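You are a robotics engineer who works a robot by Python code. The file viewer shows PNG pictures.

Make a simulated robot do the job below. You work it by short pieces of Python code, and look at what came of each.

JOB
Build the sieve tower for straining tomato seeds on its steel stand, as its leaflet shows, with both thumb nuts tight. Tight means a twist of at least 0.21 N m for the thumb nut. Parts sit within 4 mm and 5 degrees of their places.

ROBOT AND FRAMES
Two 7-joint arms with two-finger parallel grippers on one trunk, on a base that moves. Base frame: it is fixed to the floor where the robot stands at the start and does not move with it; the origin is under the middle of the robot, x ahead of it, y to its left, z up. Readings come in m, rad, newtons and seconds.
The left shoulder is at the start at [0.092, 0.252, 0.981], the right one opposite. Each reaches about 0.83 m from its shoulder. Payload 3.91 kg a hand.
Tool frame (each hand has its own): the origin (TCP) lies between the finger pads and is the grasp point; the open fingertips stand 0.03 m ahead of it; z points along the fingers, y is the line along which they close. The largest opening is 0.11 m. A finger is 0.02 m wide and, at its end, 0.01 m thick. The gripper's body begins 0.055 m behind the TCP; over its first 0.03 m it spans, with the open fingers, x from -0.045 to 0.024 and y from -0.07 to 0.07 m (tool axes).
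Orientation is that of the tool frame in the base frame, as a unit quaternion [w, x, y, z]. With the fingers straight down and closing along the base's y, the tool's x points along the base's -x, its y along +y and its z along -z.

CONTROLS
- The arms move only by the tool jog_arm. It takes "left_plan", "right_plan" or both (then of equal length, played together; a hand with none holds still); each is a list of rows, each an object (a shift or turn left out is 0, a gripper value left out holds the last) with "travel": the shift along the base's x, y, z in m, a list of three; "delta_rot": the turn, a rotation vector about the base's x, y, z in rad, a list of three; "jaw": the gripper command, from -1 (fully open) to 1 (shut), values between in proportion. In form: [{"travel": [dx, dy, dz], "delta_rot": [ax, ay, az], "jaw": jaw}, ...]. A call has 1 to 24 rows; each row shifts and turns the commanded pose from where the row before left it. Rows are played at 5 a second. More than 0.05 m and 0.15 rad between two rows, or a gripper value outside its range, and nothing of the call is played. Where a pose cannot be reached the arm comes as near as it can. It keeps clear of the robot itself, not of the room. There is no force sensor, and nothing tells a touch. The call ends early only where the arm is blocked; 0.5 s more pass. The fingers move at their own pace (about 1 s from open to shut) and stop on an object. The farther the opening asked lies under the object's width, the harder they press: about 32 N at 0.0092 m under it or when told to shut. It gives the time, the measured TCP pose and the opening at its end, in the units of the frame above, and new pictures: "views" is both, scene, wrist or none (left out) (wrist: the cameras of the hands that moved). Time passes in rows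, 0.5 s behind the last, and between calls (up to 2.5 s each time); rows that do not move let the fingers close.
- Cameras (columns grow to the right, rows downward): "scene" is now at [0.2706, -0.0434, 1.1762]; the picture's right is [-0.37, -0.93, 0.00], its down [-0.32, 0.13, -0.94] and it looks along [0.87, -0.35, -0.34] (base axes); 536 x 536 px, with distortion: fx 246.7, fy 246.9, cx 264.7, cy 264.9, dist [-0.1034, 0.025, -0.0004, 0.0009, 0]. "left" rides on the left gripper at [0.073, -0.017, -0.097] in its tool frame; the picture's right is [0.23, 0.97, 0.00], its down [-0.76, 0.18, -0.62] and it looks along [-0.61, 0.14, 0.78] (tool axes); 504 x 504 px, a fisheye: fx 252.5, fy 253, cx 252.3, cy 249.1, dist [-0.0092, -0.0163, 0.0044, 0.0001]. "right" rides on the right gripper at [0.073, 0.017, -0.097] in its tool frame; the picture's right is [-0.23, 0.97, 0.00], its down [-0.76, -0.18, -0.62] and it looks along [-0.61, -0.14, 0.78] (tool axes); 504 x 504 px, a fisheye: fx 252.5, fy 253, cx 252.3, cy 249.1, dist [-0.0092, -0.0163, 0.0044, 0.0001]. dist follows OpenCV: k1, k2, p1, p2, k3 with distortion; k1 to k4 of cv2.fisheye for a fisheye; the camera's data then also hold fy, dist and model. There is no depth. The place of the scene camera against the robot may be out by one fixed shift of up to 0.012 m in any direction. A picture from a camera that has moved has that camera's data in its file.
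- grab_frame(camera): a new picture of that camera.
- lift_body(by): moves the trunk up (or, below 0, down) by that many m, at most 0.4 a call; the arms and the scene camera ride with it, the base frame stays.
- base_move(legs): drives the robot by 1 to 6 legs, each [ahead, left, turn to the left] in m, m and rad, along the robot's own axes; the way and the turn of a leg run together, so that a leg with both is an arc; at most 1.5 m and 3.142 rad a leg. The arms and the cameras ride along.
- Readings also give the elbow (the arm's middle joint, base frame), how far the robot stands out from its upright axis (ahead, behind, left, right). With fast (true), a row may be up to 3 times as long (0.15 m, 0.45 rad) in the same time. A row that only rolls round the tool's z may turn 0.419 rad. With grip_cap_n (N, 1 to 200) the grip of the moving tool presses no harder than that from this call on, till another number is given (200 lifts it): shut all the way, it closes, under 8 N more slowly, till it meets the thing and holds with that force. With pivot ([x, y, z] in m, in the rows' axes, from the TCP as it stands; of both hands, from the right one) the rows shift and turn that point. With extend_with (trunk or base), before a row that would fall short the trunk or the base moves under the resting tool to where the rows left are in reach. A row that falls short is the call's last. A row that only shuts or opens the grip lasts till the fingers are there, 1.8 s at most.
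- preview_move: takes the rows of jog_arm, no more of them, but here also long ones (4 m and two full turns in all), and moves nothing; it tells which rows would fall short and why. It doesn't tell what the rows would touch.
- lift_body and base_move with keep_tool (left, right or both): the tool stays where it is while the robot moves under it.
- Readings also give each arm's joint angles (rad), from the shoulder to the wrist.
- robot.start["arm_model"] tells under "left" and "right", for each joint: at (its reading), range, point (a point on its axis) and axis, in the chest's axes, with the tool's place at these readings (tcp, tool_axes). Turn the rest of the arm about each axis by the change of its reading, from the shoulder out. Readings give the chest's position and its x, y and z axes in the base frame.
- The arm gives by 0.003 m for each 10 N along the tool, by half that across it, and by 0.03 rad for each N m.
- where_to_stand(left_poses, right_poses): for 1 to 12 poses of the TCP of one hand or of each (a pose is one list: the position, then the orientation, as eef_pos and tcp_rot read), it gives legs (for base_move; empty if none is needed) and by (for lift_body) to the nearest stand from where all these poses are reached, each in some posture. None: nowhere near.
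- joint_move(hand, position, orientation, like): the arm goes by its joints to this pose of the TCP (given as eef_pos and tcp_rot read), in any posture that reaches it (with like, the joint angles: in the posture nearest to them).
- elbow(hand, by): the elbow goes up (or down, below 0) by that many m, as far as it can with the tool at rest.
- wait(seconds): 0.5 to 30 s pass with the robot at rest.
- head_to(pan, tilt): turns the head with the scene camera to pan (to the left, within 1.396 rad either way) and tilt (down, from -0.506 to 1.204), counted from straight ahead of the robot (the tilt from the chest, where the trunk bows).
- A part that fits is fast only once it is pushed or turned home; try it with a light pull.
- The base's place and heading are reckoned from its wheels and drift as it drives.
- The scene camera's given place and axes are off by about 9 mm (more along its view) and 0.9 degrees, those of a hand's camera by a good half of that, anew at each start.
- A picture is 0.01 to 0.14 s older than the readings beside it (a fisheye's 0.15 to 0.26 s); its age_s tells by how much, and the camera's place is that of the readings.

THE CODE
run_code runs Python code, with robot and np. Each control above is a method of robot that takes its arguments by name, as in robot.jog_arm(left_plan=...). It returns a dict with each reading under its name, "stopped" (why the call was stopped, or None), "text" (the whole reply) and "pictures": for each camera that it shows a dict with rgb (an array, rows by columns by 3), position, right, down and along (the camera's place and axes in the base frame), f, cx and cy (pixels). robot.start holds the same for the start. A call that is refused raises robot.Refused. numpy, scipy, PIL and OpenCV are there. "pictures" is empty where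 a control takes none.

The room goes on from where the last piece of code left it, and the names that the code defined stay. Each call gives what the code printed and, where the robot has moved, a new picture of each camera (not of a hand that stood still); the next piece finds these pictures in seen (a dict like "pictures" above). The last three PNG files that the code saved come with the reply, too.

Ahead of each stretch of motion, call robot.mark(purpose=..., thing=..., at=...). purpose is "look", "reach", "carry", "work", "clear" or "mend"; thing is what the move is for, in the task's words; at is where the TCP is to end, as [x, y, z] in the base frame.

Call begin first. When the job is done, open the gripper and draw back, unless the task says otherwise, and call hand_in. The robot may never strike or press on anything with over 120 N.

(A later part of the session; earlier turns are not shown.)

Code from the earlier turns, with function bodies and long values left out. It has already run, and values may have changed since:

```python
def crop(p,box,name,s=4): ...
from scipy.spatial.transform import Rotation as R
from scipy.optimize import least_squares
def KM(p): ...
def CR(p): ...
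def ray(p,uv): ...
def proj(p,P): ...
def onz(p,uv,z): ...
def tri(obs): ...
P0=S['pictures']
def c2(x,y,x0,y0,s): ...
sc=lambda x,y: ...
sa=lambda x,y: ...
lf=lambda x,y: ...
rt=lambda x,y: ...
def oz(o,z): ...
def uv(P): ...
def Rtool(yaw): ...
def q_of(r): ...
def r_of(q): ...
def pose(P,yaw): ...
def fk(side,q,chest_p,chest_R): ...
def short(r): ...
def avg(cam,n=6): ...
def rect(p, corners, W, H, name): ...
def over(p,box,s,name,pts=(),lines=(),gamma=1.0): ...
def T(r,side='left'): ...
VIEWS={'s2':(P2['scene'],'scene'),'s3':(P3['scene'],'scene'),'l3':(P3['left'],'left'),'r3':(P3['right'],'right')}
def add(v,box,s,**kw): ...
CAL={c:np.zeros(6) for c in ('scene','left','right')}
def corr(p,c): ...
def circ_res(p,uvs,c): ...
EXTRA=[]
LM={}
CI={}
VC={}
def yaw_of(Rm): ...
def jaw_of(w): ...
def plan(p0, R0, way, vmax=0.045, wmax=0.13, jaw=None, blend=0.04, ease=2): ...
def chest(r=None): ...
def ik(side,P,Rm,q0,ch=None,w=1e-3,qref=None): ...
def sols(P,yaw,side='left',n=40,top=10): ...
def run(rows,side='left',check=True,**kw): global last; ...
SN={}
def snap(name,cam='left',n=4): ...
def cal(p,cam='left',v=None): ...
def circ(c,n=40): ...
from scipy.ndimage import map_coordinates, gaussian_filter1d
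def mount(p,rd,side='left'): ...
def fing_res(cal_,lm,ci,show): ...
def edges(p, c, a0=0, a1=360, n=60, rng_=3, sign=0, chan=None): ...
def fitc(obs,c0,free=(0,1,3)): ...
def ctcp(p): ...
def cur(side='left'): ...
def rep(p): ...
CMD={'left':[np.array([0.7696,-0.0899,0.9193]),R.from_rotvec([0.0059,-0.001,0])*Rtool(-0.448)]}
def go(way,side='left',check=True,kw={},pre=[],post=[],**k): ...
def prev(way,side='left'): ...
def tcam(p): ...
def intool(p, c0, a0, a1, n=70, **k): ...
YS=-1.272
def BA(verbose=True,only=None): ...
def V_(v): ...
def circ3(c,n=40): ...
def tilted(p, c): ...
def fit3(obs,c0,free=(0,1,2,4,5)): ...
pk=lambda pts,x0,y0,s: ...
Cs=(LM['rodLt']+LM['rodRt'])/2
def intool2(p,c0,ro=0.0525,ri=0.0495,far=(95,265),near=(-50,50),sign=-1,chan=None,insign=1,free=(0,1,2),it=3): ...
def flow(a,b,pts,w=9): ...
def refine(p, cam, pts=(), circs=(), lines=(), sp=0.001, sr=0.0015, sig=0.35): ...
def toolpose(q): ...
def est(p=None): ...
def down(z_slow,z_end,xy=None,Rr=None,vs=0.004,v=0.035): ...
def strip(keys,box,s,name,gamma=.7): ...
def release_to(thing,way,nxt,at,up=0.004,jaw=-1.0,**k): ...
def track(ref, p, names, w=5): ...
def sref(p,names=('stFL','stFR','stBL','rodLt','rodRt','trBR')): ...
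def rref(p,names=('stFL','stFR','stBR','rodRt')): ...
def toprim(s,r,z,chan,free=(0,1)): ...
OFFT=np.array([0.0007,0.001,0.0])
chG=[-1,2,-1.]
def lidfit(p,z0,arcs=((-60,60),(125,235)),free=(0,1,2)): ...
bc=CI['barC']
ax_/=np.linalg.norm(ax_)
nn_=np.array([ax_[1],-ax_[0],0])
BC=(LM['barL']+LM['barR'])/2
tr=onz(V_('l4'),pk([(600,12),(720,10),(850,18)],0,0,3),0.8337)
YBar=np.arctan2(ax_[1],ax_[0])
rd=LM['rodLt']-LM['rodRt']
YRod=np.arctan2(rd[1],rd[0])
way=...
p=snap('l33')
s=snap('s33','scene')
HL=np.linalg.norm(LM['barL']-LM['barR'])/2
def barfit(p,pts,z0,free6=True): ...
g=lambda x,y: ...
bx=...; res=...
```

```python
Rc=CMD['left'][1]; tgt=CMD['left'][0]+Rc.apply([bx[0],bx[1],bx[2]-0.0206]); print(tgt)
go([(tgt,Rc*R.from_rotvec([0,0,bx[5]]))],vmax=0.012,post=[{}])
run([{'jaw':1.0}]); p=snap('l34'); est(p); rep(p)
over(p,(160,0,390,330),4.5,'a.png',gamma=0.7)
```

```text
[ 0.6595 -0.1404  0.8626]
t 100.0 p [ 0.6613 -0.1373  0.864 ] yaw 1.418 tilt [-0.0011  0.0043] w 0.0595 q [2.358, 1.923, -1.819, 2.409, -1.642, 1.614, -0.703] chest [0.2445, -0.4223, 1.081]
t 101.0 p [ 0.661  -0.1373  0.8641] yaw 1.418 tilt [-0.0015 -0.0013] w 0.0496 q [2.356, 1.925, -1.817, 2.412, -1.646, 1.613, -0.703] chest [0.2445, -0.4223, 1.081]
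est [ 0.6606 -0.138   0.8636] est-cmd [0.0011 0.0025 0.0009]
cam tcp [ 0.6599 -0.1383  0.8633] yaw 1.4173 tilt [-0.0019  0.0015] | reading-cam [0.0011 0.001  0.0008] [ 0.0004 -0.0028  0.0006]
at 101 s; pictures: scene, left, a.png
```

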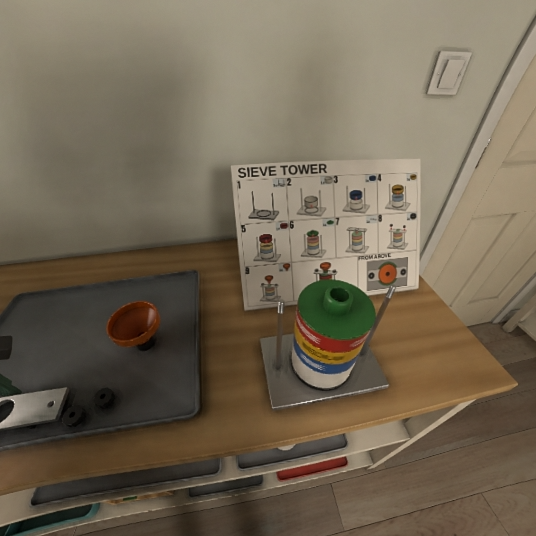

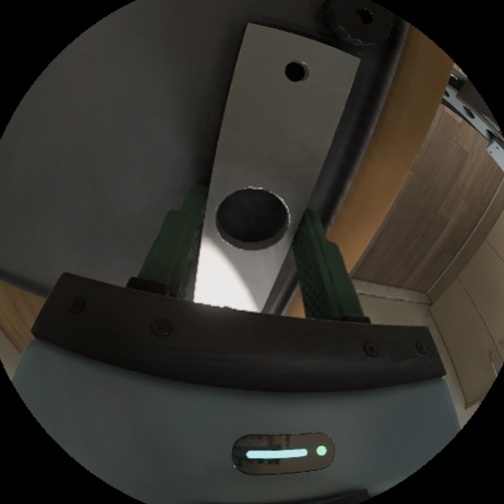

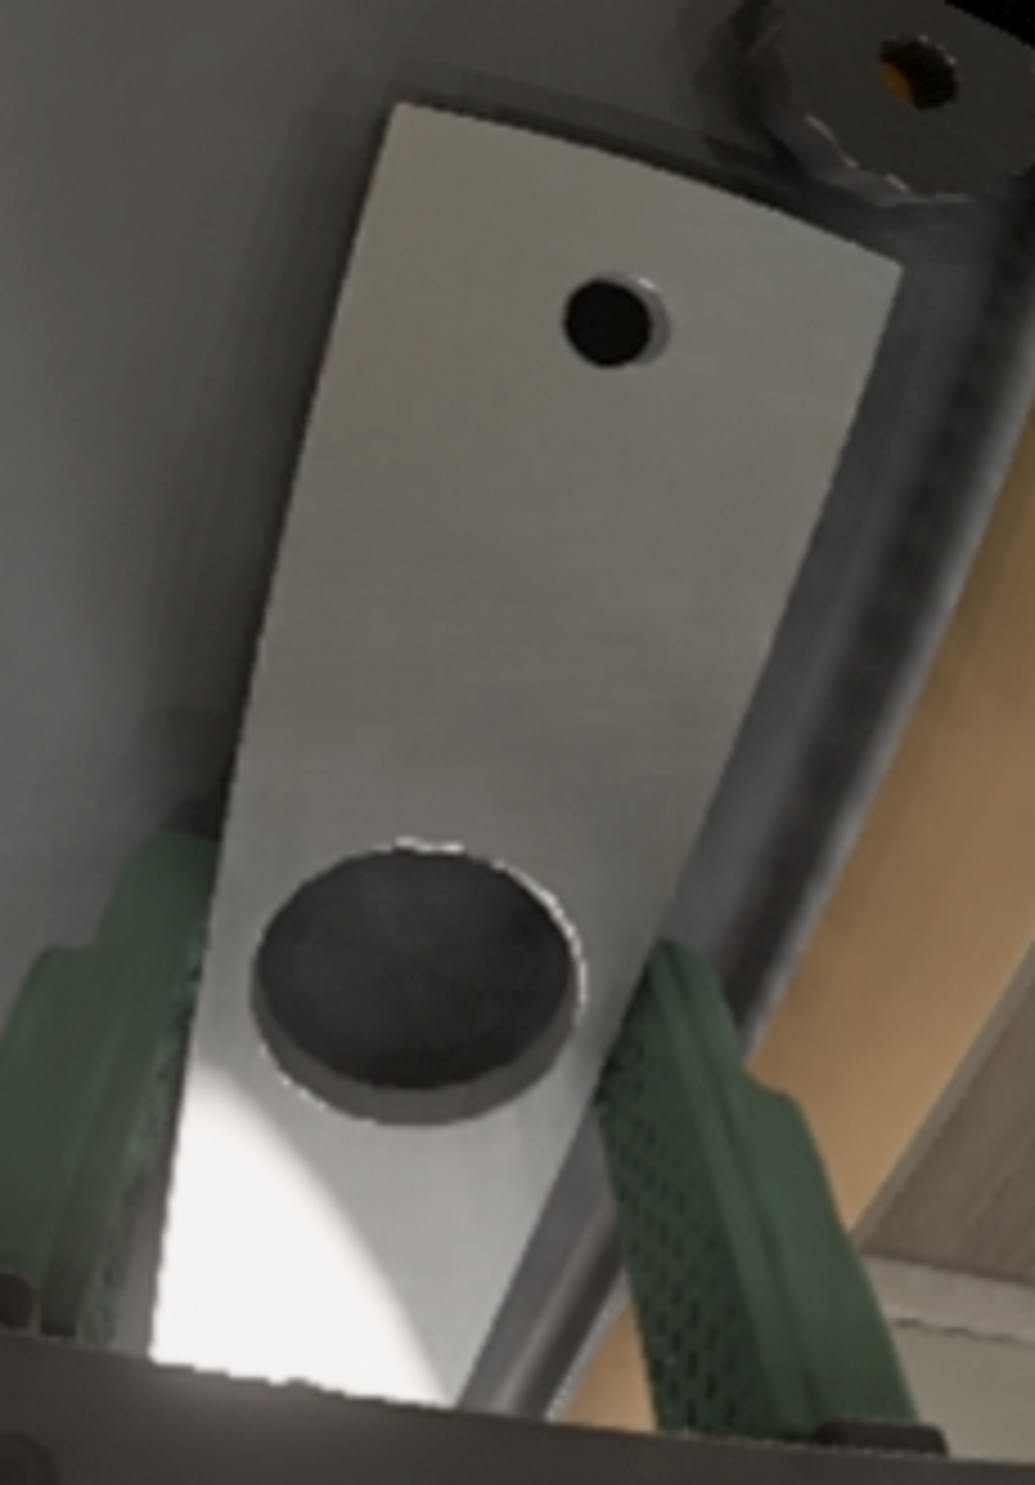

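```python
def line_edges(q,A,B,n=20,rng_=2.5):
    Q=np.linspace(A,B,n); u=proj(q,Q); tq=proj(q,Q+1e-4*(np.array(B)-A))-u; tq/=np.linalg.norm(tq,axis=1)[:,None]; nq=np.c_[tq[:,1],-tq[:,0]]
    s=np.arange(-rng_,rng_+.01,.1); img=q['rgb'].astype(float); out=[]
    for i in range(n):
        pr=0
        for k in(-1,0,1):
            xy=u[i]+s[:,None]*nq[i]+k*tq[i]; pr=pr+np.stack([map_coordinates(img[...,ch],[xy[:,1],xy[:,0]],order=1) for ch in range(3)],1)
        g=np.linalg.norm(gaussian_filter1d(pr,5,axis=0,order=1,mode='nearest'),axis=1); j=g.argmax()
        if 2<j<len(s)-3 and g[j]>1: out.append(u[i]+s[j]*nq[i])
    return np.array(out).reshape(-1,2)
def line_res(q,A,B,u):
    n=np.cross(np.array(A)-q['position'],np.array(B)-q['position']); n/=np.linalg.norm(n); return ray(q,u)@n*q['f'] if len(u) else np.zeros(0)
def barfit2(p,x0,it=3):
    q=tcam(p); x=np.array(x0,float); W=lambda x,P:x[:3]+R.from_rotvec(x[3:]).apply(P)
    segs=[([.09,-.025,0],[.02,-.025,0]),([.09,.025,0],[.02,.025,0]),([.0955,-.022,0],[.0955,.022,0]),([-.02,-.025,0],[-.06,-.025,0]),([-.02,.025,0],[-.055,.025,0])]
    for i in range(it):
        E=[line_edges(q,W(x,a),W(x,b),14) for a,b in segs]
        cc=np.r_[x[:3],.0195,x[3],x[4]]; e=edges(tilted(q,cc),cc[:4],0,360,40,sign=1,rng_=2.5)
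        def f(x):
            cc=np.r_[x[:3],.0194,x[3],x[4]]
            return np.concatenate([line_res(q,W(x,a),W(x,b),u) for (a,b),u in zip(segs,E)]+[circ_res(tilted(q,cc),e,cc[:4])])
        s=least_squares(f,x,loss='soft_l1',f_scale=.3,x_scale=1e-3); x=s.x
    return x,round(float(np.sqrt((s.fun**2).mean())),2)
b0,rms=barfit2(SN['l34'],[0,0,0.0206,0.005,0.003,0],5); print(b0,rms)
print('hole',proj(tcam(SN['l34']),b0[:3]+R.from_rotvec(b0[3:]).apply([HL,0,0])),c2(617,319,160,0,4.5))
robot.mark(purpose='carry',thing='clamp bar',at=[*Cs[:2],1.012])
go([(CMD['left'][0]+[0,0,0.035],CMD['left'][1])],vmax=0.015)
p=snap('l35'); b1,rms=barfit2(p,b0); print(b1,rms)
```

```text
[-0.0002 -0.0002  0.02   -0.01    0.0034 -0.0005] 0.2
hole [[296.0672  71.3529]] [296.6111  70.3889]
t 102.4 p [ 0.6605 -0.1389  0.8981] yaw 1.418 tilt [-0.0015 -0.0013] w 0.0496 q [2.381, 1.915, -1.703, 2.412, -1.548, 1.707, -0.695] chest [0.2446, -0.4223, 1.081]
[-0.0002 -0.0002  0.0199 -0.0125  0.0013 -0.0005] 0.23
at 102 s; pictures: scene, left
```

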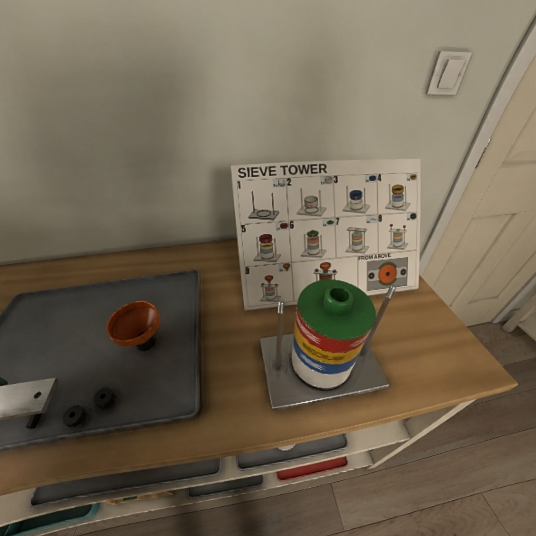

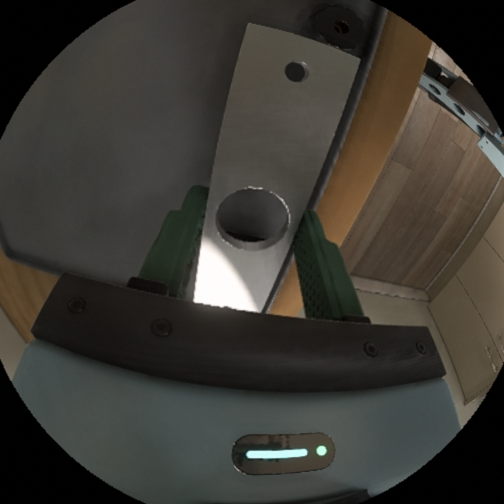

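```python
Cs=(LM['rodLt']+LM['rodRt'])/2; rd=LM['rodLt']-LM['rodRt']; YRod=np.arctan2(rd[1],rd[0]); print(Cs,YRod)
OFFS=np.array([0.0012,0.0014,0.0])
p0=CMD['left'][0]
way=[([*p0[:2],0.97],CMD['left'][1]),([0.625,-0.40,1.085],Rtool(YRod)),(np.r_[Cs[:2],1.08]-OFFS,Rtool(YRod))]
print(len(plan(*CMD['left'],way,blend=0.05,vmax=0.033,ease=3)))
go(way,blend=0.05,vmax=0.033,ease=3)
p=snap('l36'); est(p); rep(p); b1,rms=barfit2(p,b0); print(b1,rms); s=snap('s36','scene')
over(cal(p),(100,0,440,340),4,'a.png',pts=list(LM.values()),lines=[circ([*Cs[:2],.9835,.0525])],gamma=0.7)
over(cal(s,'scene'),(240,200,430,400),7,'b.png',pts=list(LM.values()),gamma=0.7)
```

```text
[ 0.581  -0.6621  1.0062] 1.3768644522308946
22
t 107.2 p [ 0.5799 -0.6621  1.0806] yaw 1.375 tilt [ 0.0028 -0.0003] w 0.0496 q [2.555, 0.086, -1.531, 1.398, -1.155, 1.717, 0.113] chest [0.2441, -0.422, 1.0846]
est [ 0.581  -0.6621  1.0809] est-cmd [0.0012 0.0014 0.0009]
cam tcp [ 0.5816 -0.6621  1.0807] yaw 1.3752 tilt [ 0.0014 -0.0003] | reading-cam [-0.0017  0.     -0.0001] [0.0014 0.0001 0.0002]
[-0.0003 -0.0003  0.02   -0.0185 -0.0107  0.0056] 0.59
at 107 s; pictures: scene, left, a.png, b.png
```

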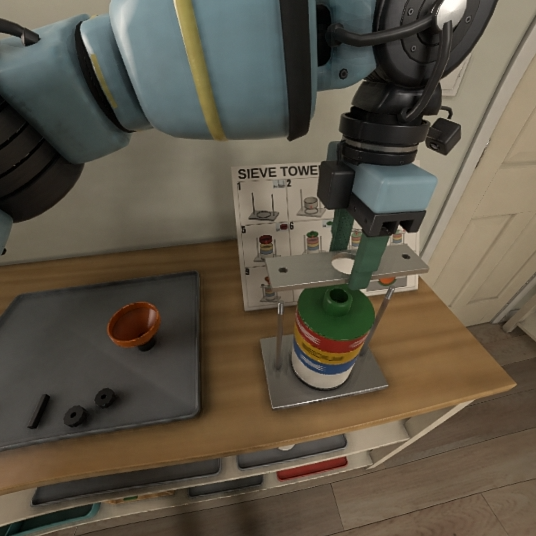

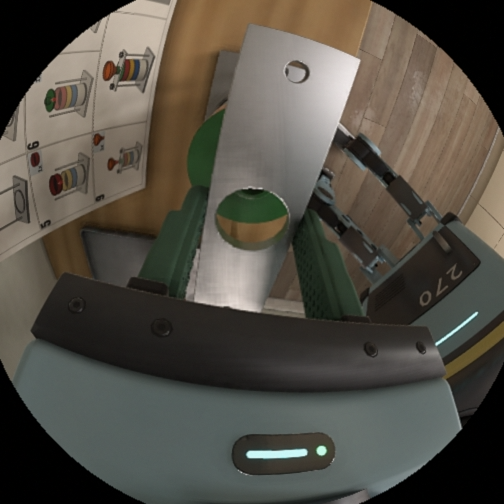

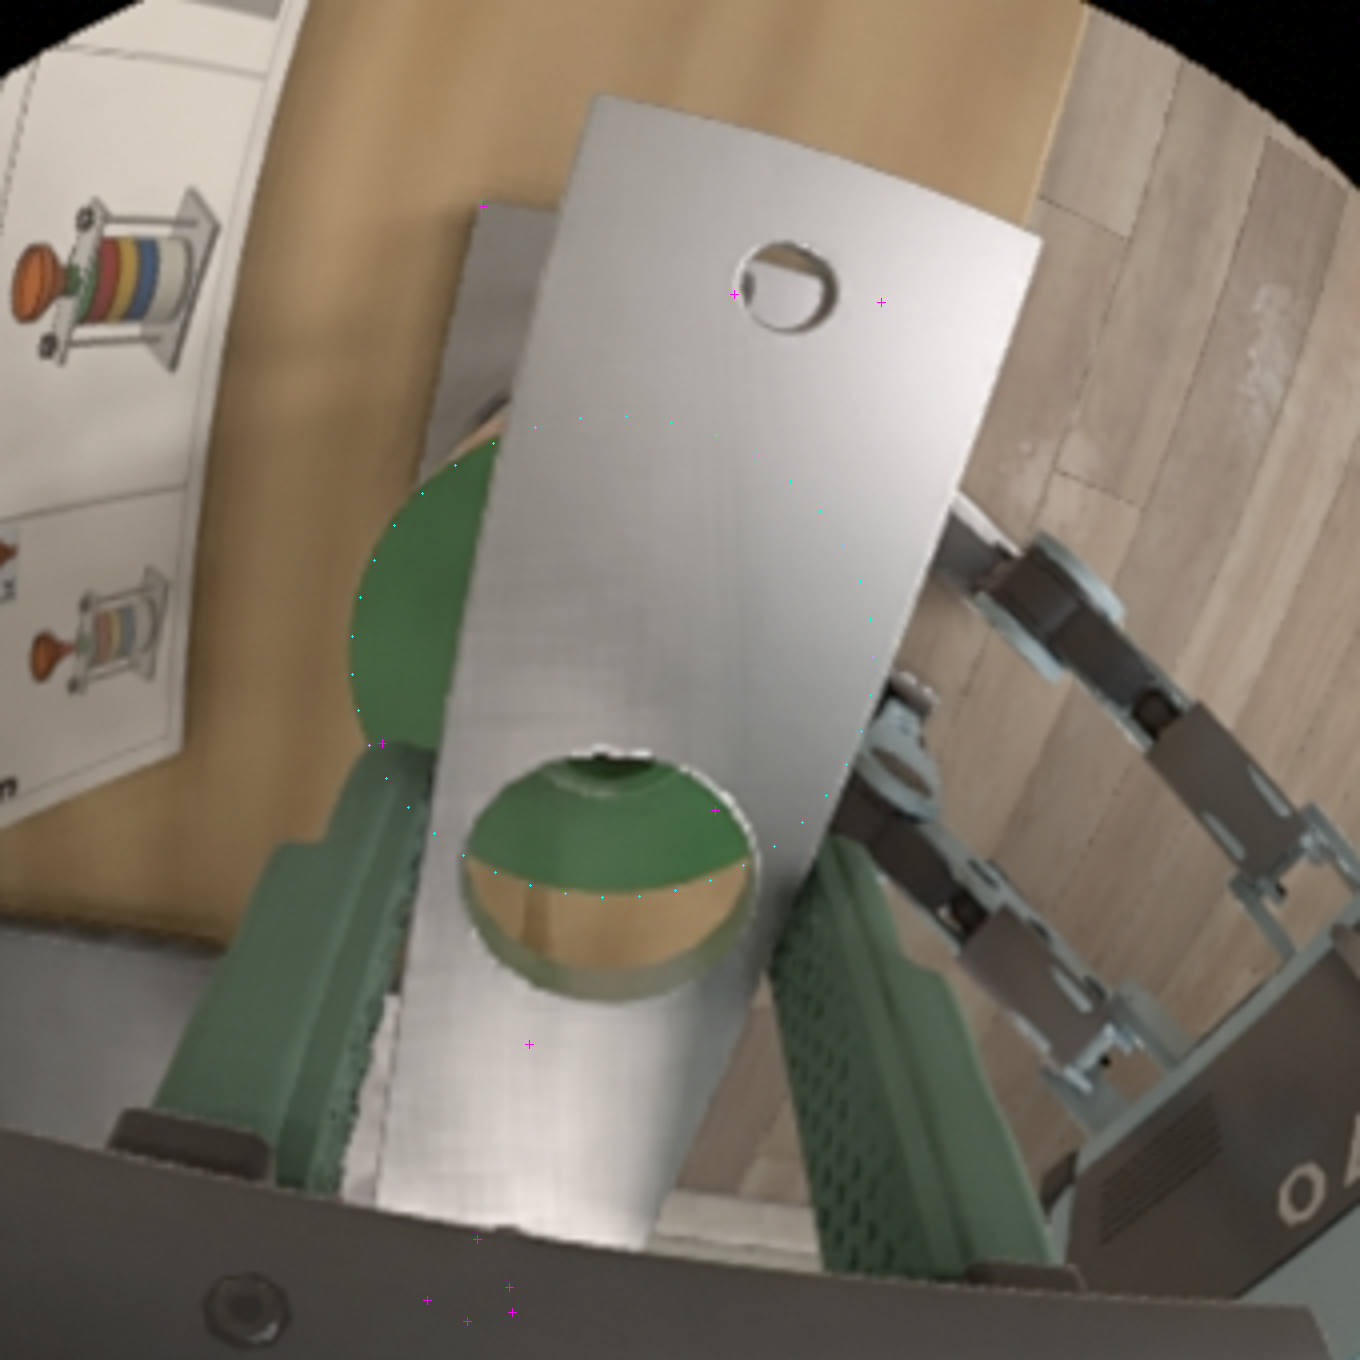

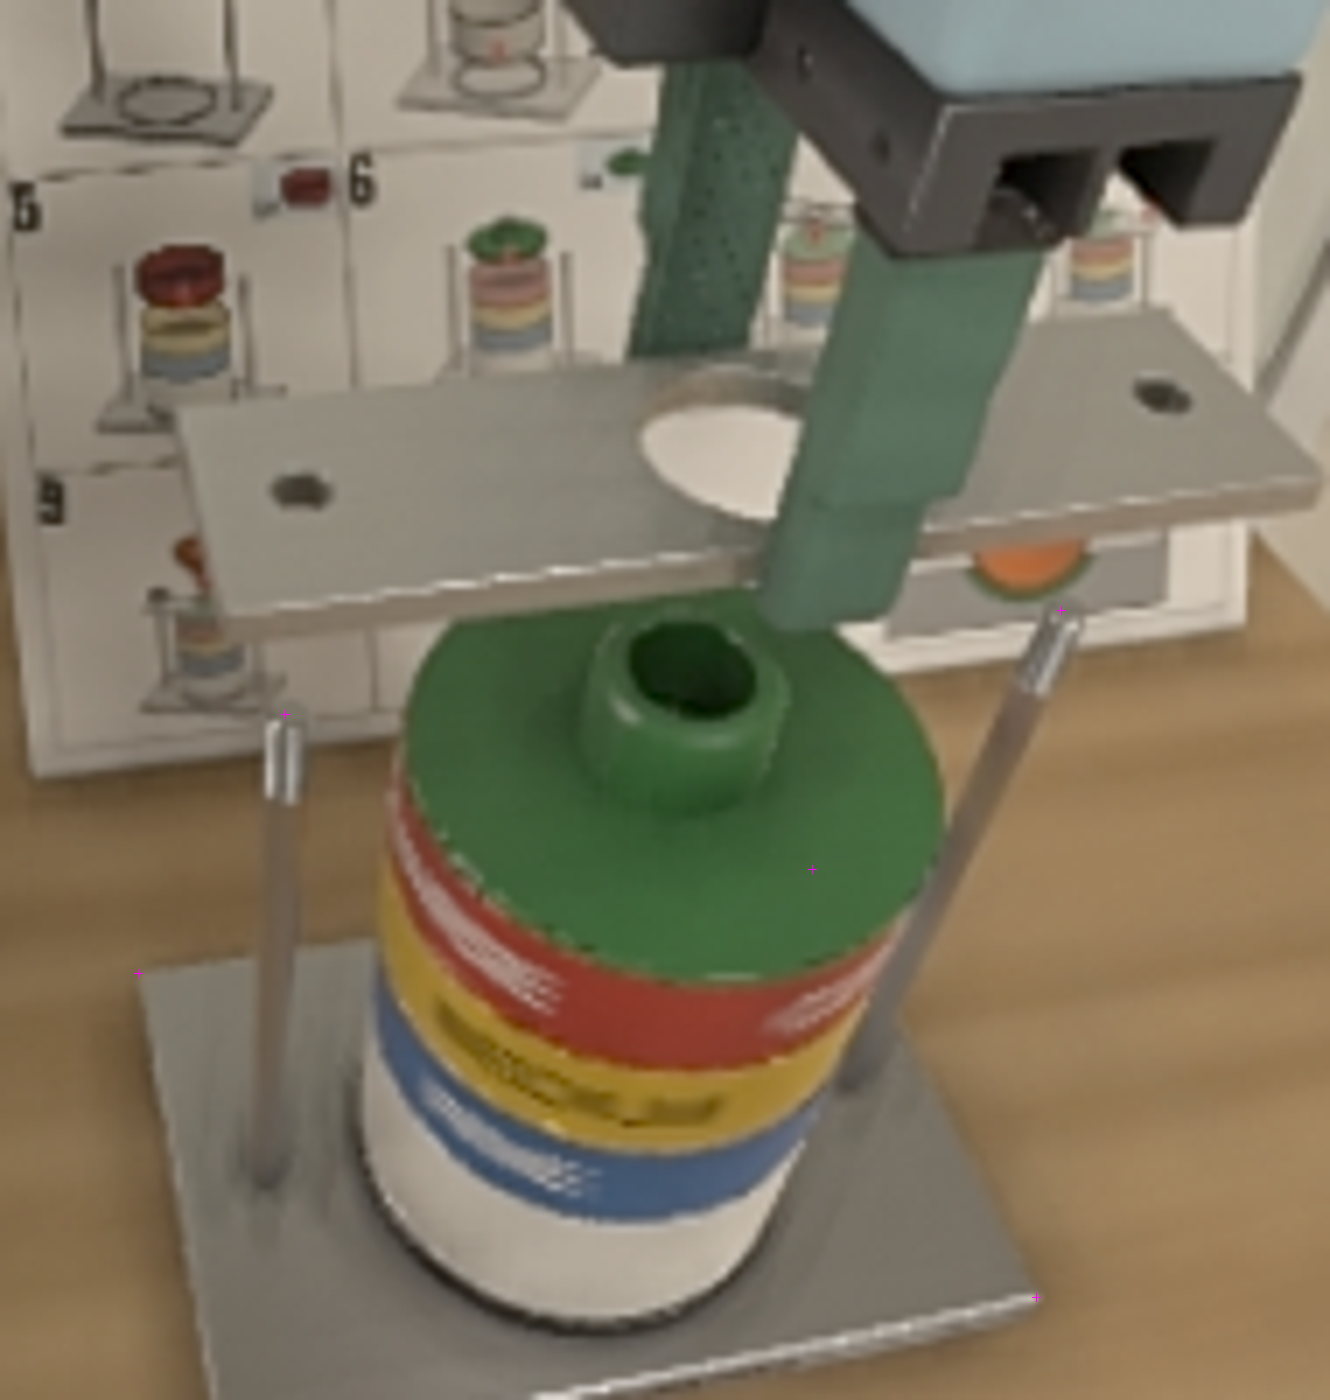

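```python
go([(CMD['left'][0]+[0,0,-0.043],CMD['left'][1])],vmax=0.016,post=[{}])
p=snap('l37',n=6); est(p); rep(p); s=snap('s37','scene',n=6); r_=snap('r37','right',n=6)
q=cal(p); rt_=LM['rodRt']
over(q,(270,45,325,100),16,'a.png',pts=[rt_],lines=[circ(np.r_[rt_,0.003],16)],gamma=0.8)
over(cal(s,'scene'),(255,255,425,335),9,'b.png',pts=[LM['rodLt'],LM['rodRt']],gamma=0.8)
over(q,(170,100,320,270),8,'c.png',lines=[circ([*Cs[:2],1.006,.0122],20),circ([*Cs[:2],.9835,.0525])],gamma=0.7)
```

```text
t 108.6 p [ 0.582  -0.6615  1.037 ] yaw 1.375 tilt [ 0.0028 -0.0003] w 0.0496 q [2.491, 0.106, -1.567, 1.478, -1.21, 1.646, 0.147] chest [0.244, -0.4218, 1.0846]
est [ 0.5821 -0.6615  1.038 ] est-cmd [0.0023 0.002  0.001 ]
cam tcp [ 0.5827 -0.6612  1.0385] yaw 1.3755 tilt [ 0.0003 -0.0003] | reading-cam [-0.0007 -0.0003 -0.0015] [ 0.0026  0.     -0.0001]
at 109 s; pictures: scene, left, a.png, b.png, c.png
```

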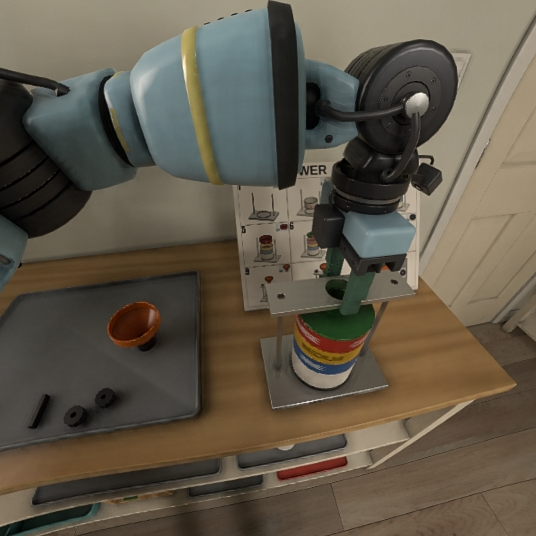

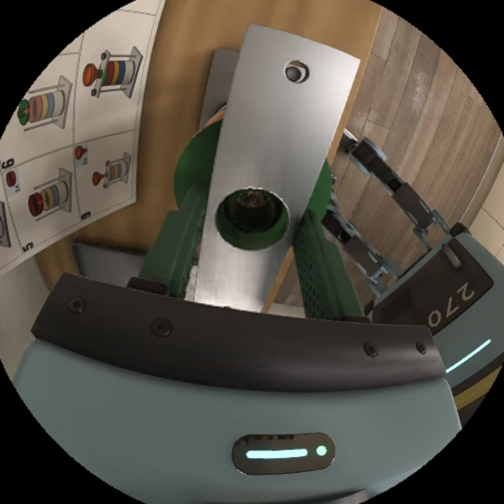

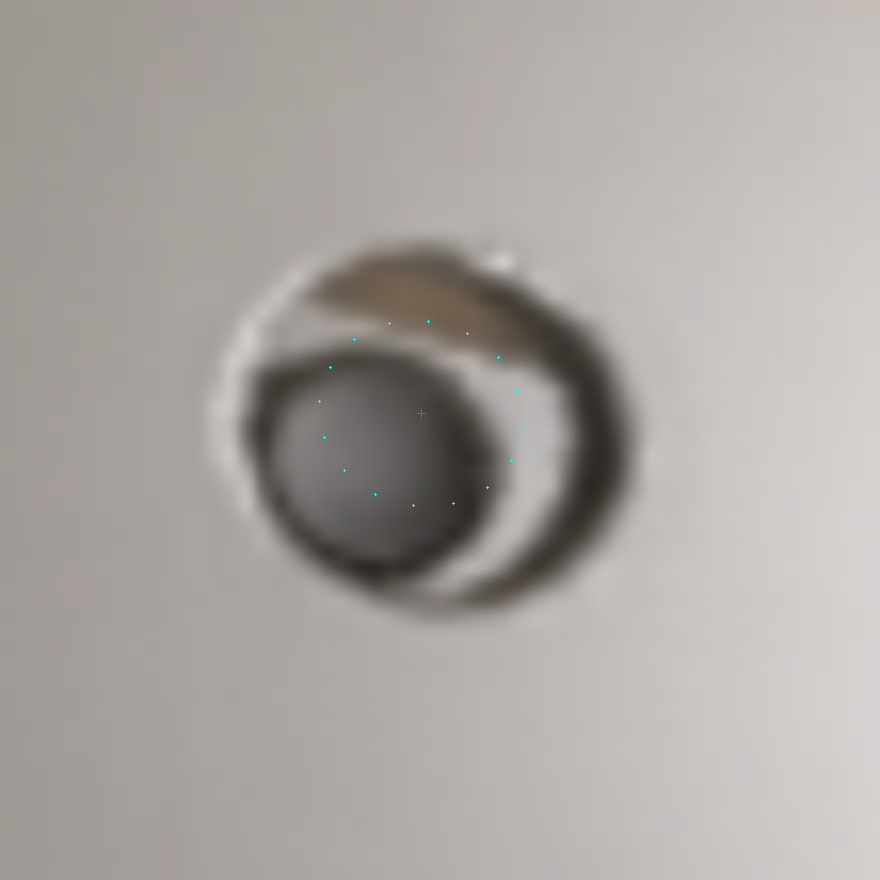

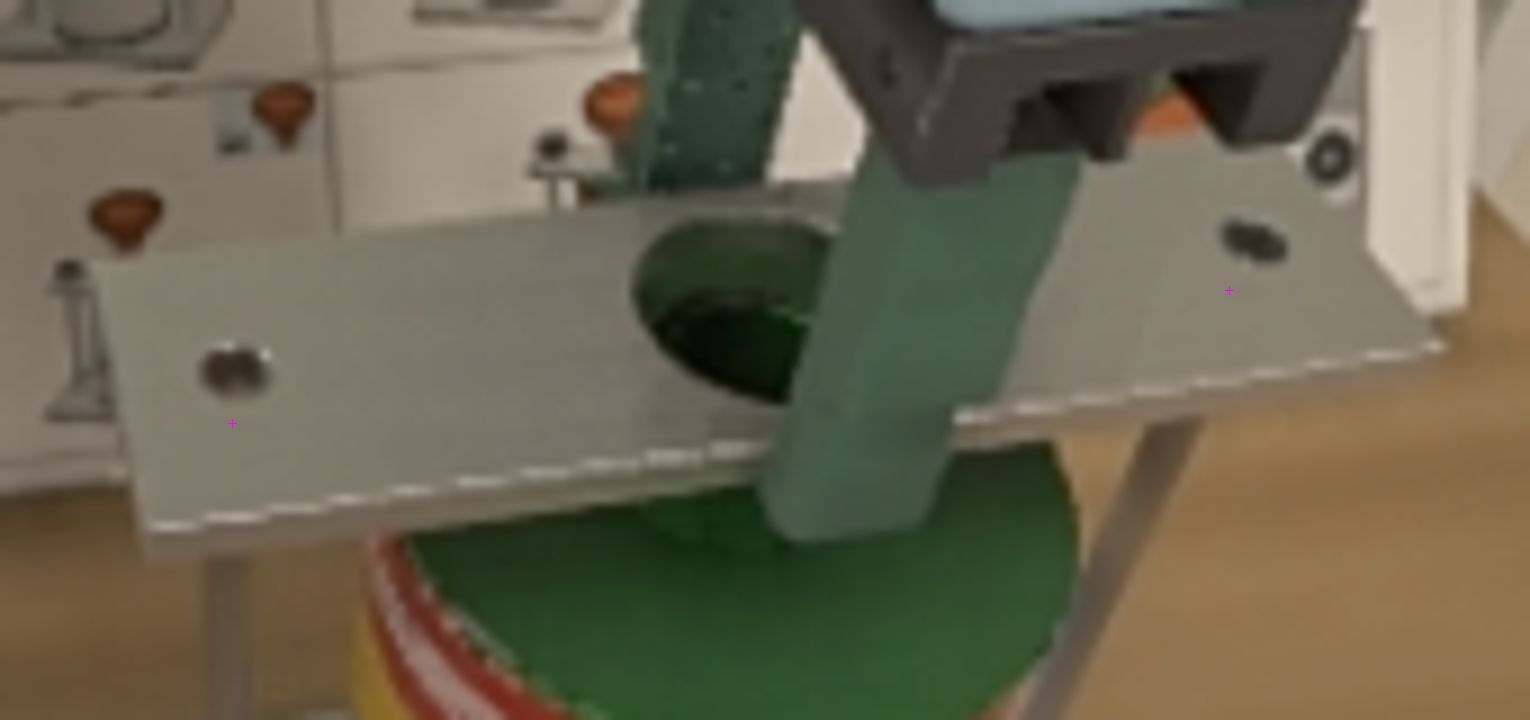

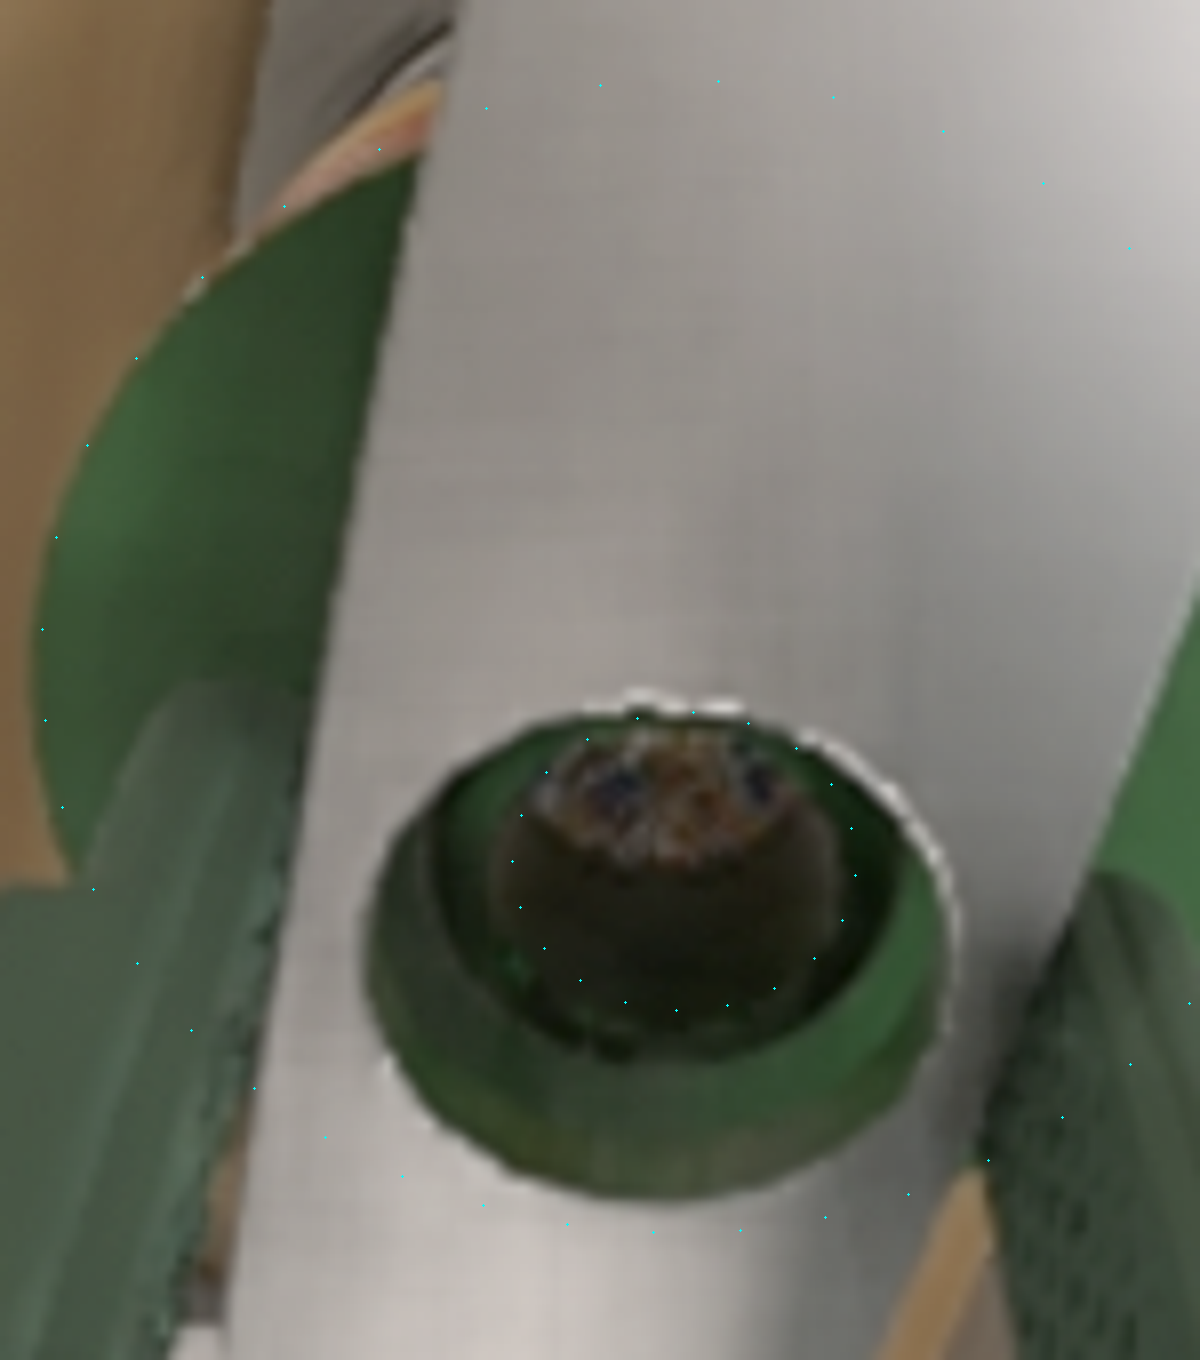

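```python
q=tcam(SN['l37'])
hole=onz(q,c2(430,432,270,45,16),0.020)[0]; tip=onz(q,c2(372,466,270,45,16),0.033)[0]; print('hole',hole,'tip',tip,'tip-hole',tip-hole)
print('hole r',fitc([(q,pk([(238,420),(290,295),(420,243),(560,305),(636,440),(590,560),(450,618),(300,550)],270,45,16))],[*hole,0.005]))
print('rod r',fitc([(q,pk([(300,362),(370,347),(460,378),(503,460),(470,545),(390,585)],270,45,16))],[*tip[:2],0.034,0.004]))
print('neck',fitc([(q,pk([(492,870),(520,790),(835,880),(810,790),(830,930),(505,930)],170,100,8))],[0,0,0.032,0.0122],free=(0,1)))
cf=np.array([0,0,0.0545,0.0525]); 
for i in range(3):
    e=np.vstack([edges(q,cf,a,b,20,sign=-1,chan=chG).reshape(-1,2) for a,b in((-110,-65),(62,85))]); cf,rms=fitc([(q,e)],cf,free=(0,1))
print('flange',cf,rms)
# yaw and place against the plate's back edge
qq=cal(SN['l37']); e=line_edges(qq,LM['stBR']*0.97+LM['stBL']*0.03,LM['stBR']*0.62+LM['stBL']*0.38,12,rng_=4); X=onz(qq,e,LM['stBR'][2]); dd=LM['stBL']-LM['stBR']; dd/=np.linalg.norm(dd); print(((X-LM['stBR'])@np.array([dd[1],-dd[0],0]))*1000)
qs=sref(SN['s37'],names=('stFL','stFR','stBL','trBR'))
for k,u in(('rodLt',c2(236,371,255,255,9)),('rodRt',c2(1254,242,255,255,9))):
    print(k,[onz(qs,u,z)[0]-np.r_[LM[k][:2],z] for z in(1.017,1.018,1.019)])
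over(cal(SN['r37'],'right'),(400,175,500,265),12,'a.png',pts=[np.r_[LM['rodLt'][:2],1.018],np.r_[LM['rodRt'][:2],1.018]],gamma=0.8)
```

```text
hole [ 0.0782 -0.0001  0.02  ] tip [0.0775 0.0006 0.033 ] tip-hole [-0.0006  0.0006  0.013 ]
hole r (array([0.0783, 0.0001, 0.02  , 0.0053]), 0.28)
rod r (array([0.0776, 0.0007, 0.034 , 0.0039]), 0.1)
neck (array([0.0004, 0.0003, 0.032 , 0.0122]), 0.35)
flange [-0.0016  0.0007  0.0545  0.0525] 0.34
[1.2463 1.1364 1.4822 1.6019 1.4935 1.6152 1.3912 1.6306 1.2887 2.0007 1.5399 2.0246]
refine [-0.0003 -0.0005 -0.0003  0.0005 -0.0003  0.0002] rms 0.08399999999999999
rodLt [array([ 0.0009, -0.0002,  0.    ]), array([0.0001, 0.0002, 0.    ]), array([-0.0008,  0.0006,  0.    ])]
rodRt [array([ 0.0002, -0.0001,  0.    ]), array([-0.0005,  0.001 ,  0.    ]), array([-0.0012,  0.002 ,  0.    ])]
at 109 s; pictures: a.png
```

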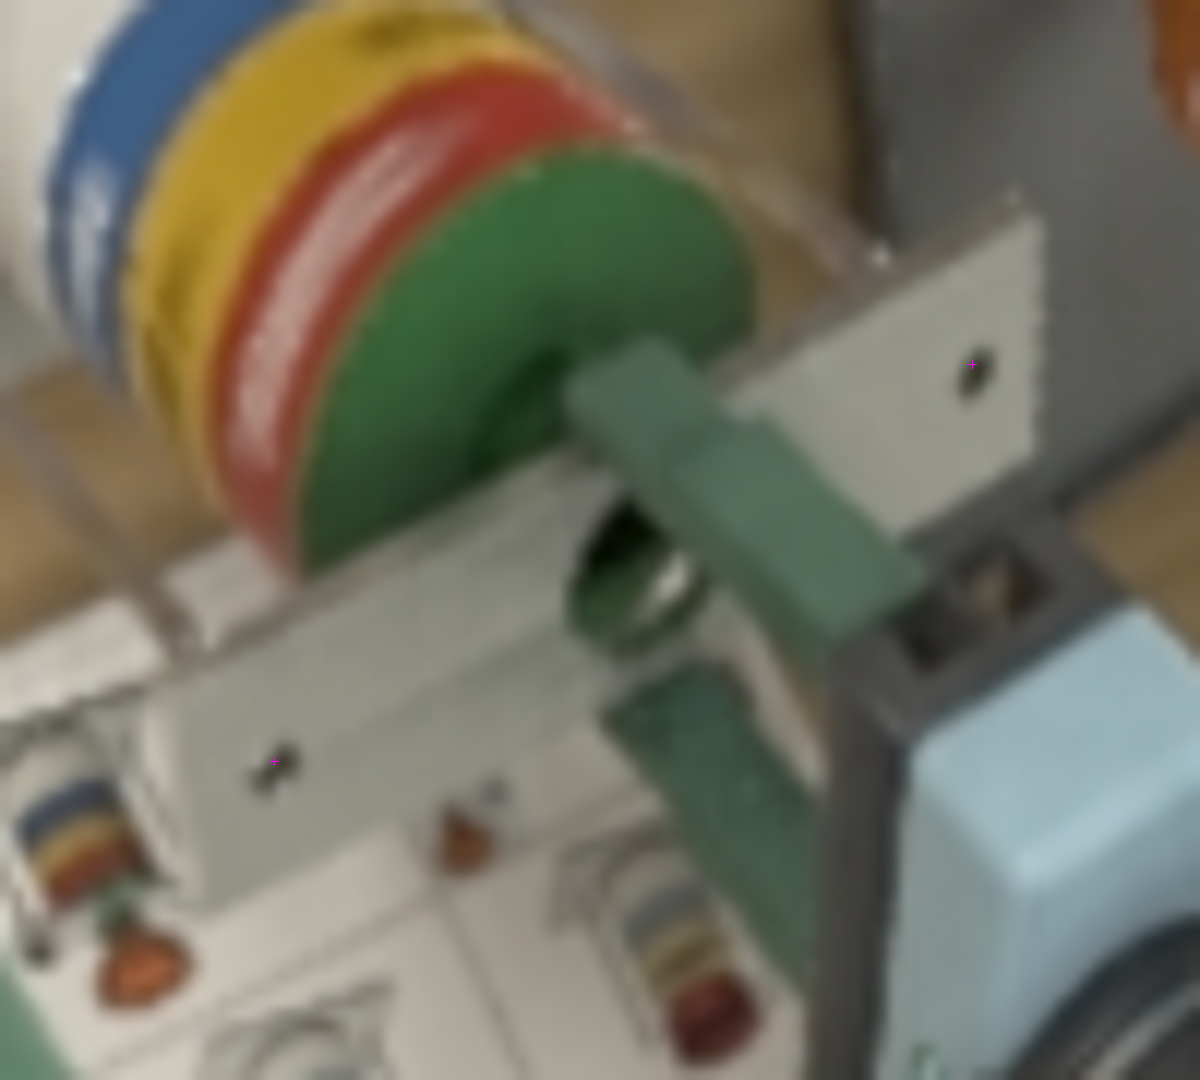

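```python
go([(CMD['left'][0]+[-0.0005,0.0006,-0.002],Rtool(YRod+0.001)),(CMD['left'][0]+[-0.0005,0.0006,-0.011],Rtool(YRod+0.001))],vmax=0.003,blend=0.001)
p=snap('l38'); est(p); s=snap('s38','scene')
print(flow(SN['l37'],SN['l38'],[(249,24),(359,60)],w=4))
over(p,(270,45,325,100),10,'a.png',gamma=0.8)
over(cal(s,'scene'),(255,255,425,335),9,'b.png',pts=[LM['rodLt'],LM['rodRt']],gamma=0.8)
```

```text
t 110.0 p [ 0.5814 -0.6608  1.0255] yaw 1.375 tilt [ 0.0028 -0.0003] w 0.0496 q [2.475, 0.11, -1.578, 1.497, -1.223, 1.628, 0.157] chest [0.244, -0.4218, 1.0846]
est [ 0.581  -0.6612  1.0262] est-cmd [0.0018 0.0017 0.0002]
[[11.899999618530273, -2.4200000762939453], [0.3799999952316284, -0.23999999463558197]]
at 110 s; pictures: scene, left, a.png, b.png
```

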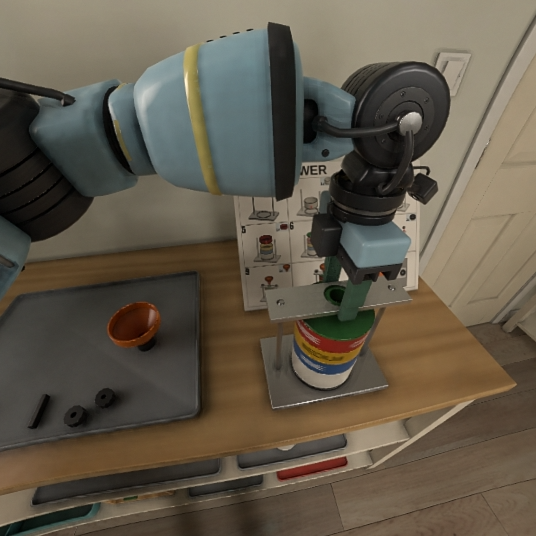

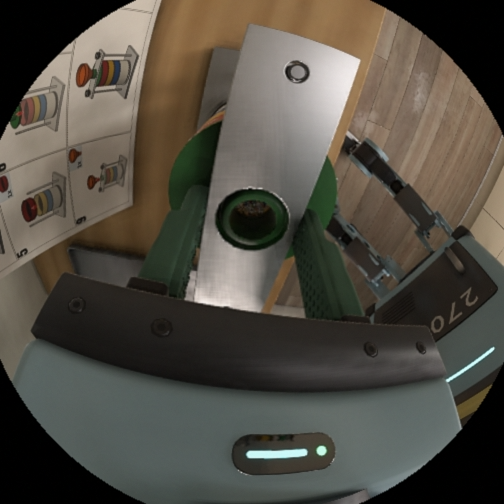

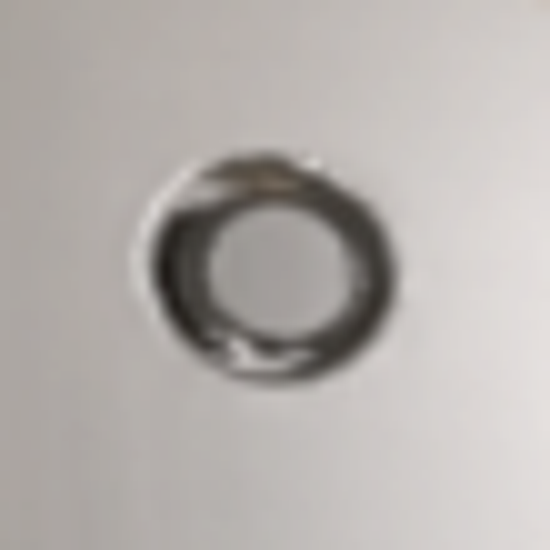

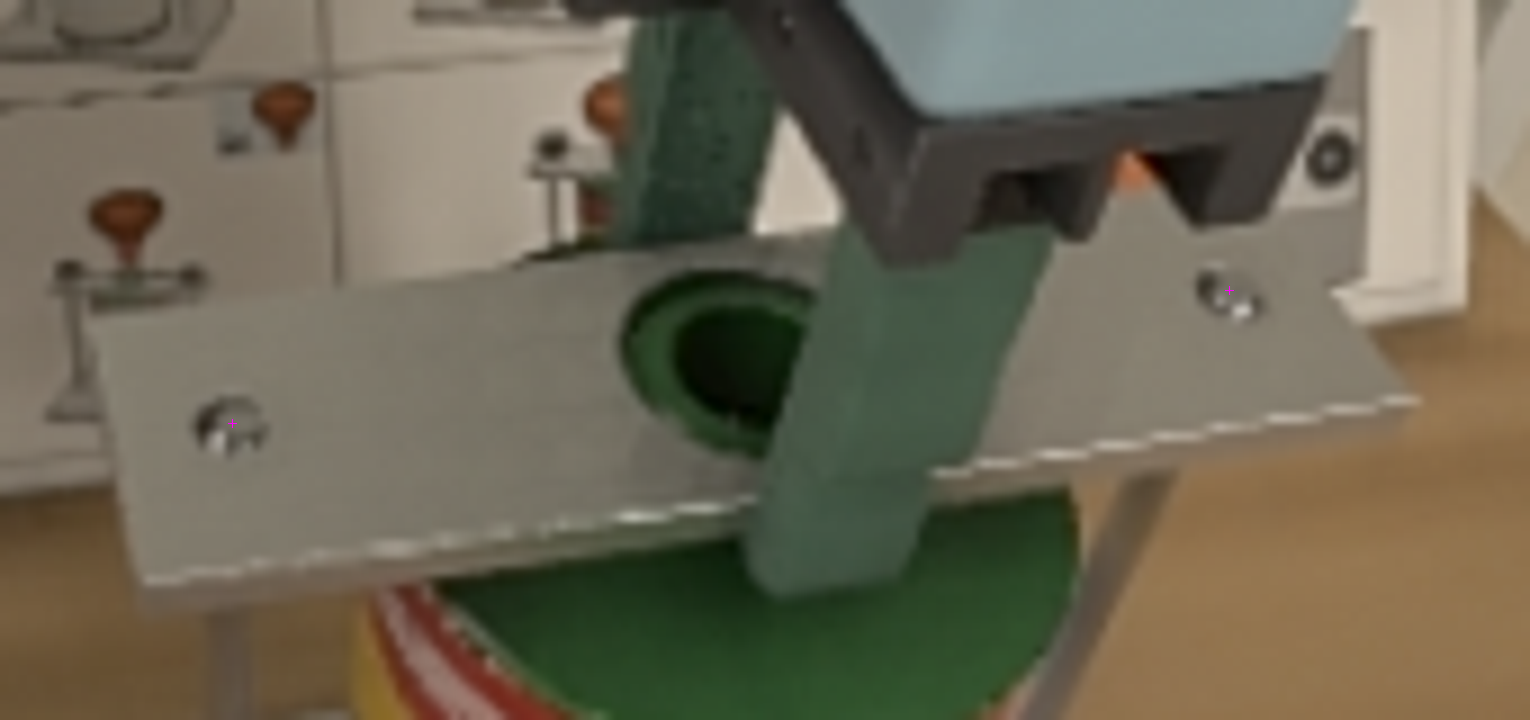

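```python
go([(CMD['left'][0]+[0,0,-0.0125],CMD['left'][1])],vmax=0.004)
p=snap('l39'); est(p); print(barfit2(p,b0))
robot.mark(purpose='clear',thing='clamp bar',at=[*Cs[:2],1.08])
run([{'jaw':jaw_of(0.06)},{}])
p=snap('l40'); est(p); b2=barfit2(p,b0+[0,0,.002,0,0,0],5); print(b2); s=snap('s40','scene')
over(cal(s,'scene'),(255,255,425,345),9,'b.png',pts=[LM['rodLt'],LM['rodRt']],gamma=0.8)
over(p,(170,10,380,280),4.5,'a.png',gamma=0.8)
```

```text
t 111.6 p [ 0.5803 -0.6611  1.0139] yaw 1.375 tilt [0.0044 0.001 ] w 0.0496 q [2.456, 0.112, -1.59, 1.511, -1.241, 1.611, 0.166] chest [0.244, -0.4219, 1.0846]
est [ 0.5808 -0.6617  1.0142] est-cmd [0.0015 0.0012 0.0007]
(array([-0.0003, -0.0002,  0.0198, -0.0172, -0.0104,  0.0039]), 0.75)
t 112.4 p [ 0.5804 -0.6607  1.0139] yaw 1.375 tilt [ 0.0028 -0.0003] w 0.0605 q [2.456, 0.112, -1.59, 1.513, -1.241, 1.611, 0.166] chest [0.244, -0.4218, 1.0846]
est [ 0.5807 -0.6613  1.0142] est-cmd [0.0014 0.0016 0.0007]
(array([-0.0002, -0.0001,  0.0229, -0.024 ,  0.0001,  0.0025]), 0.66)
at 112 s; pictures: scene, left, b.png, a.png
```

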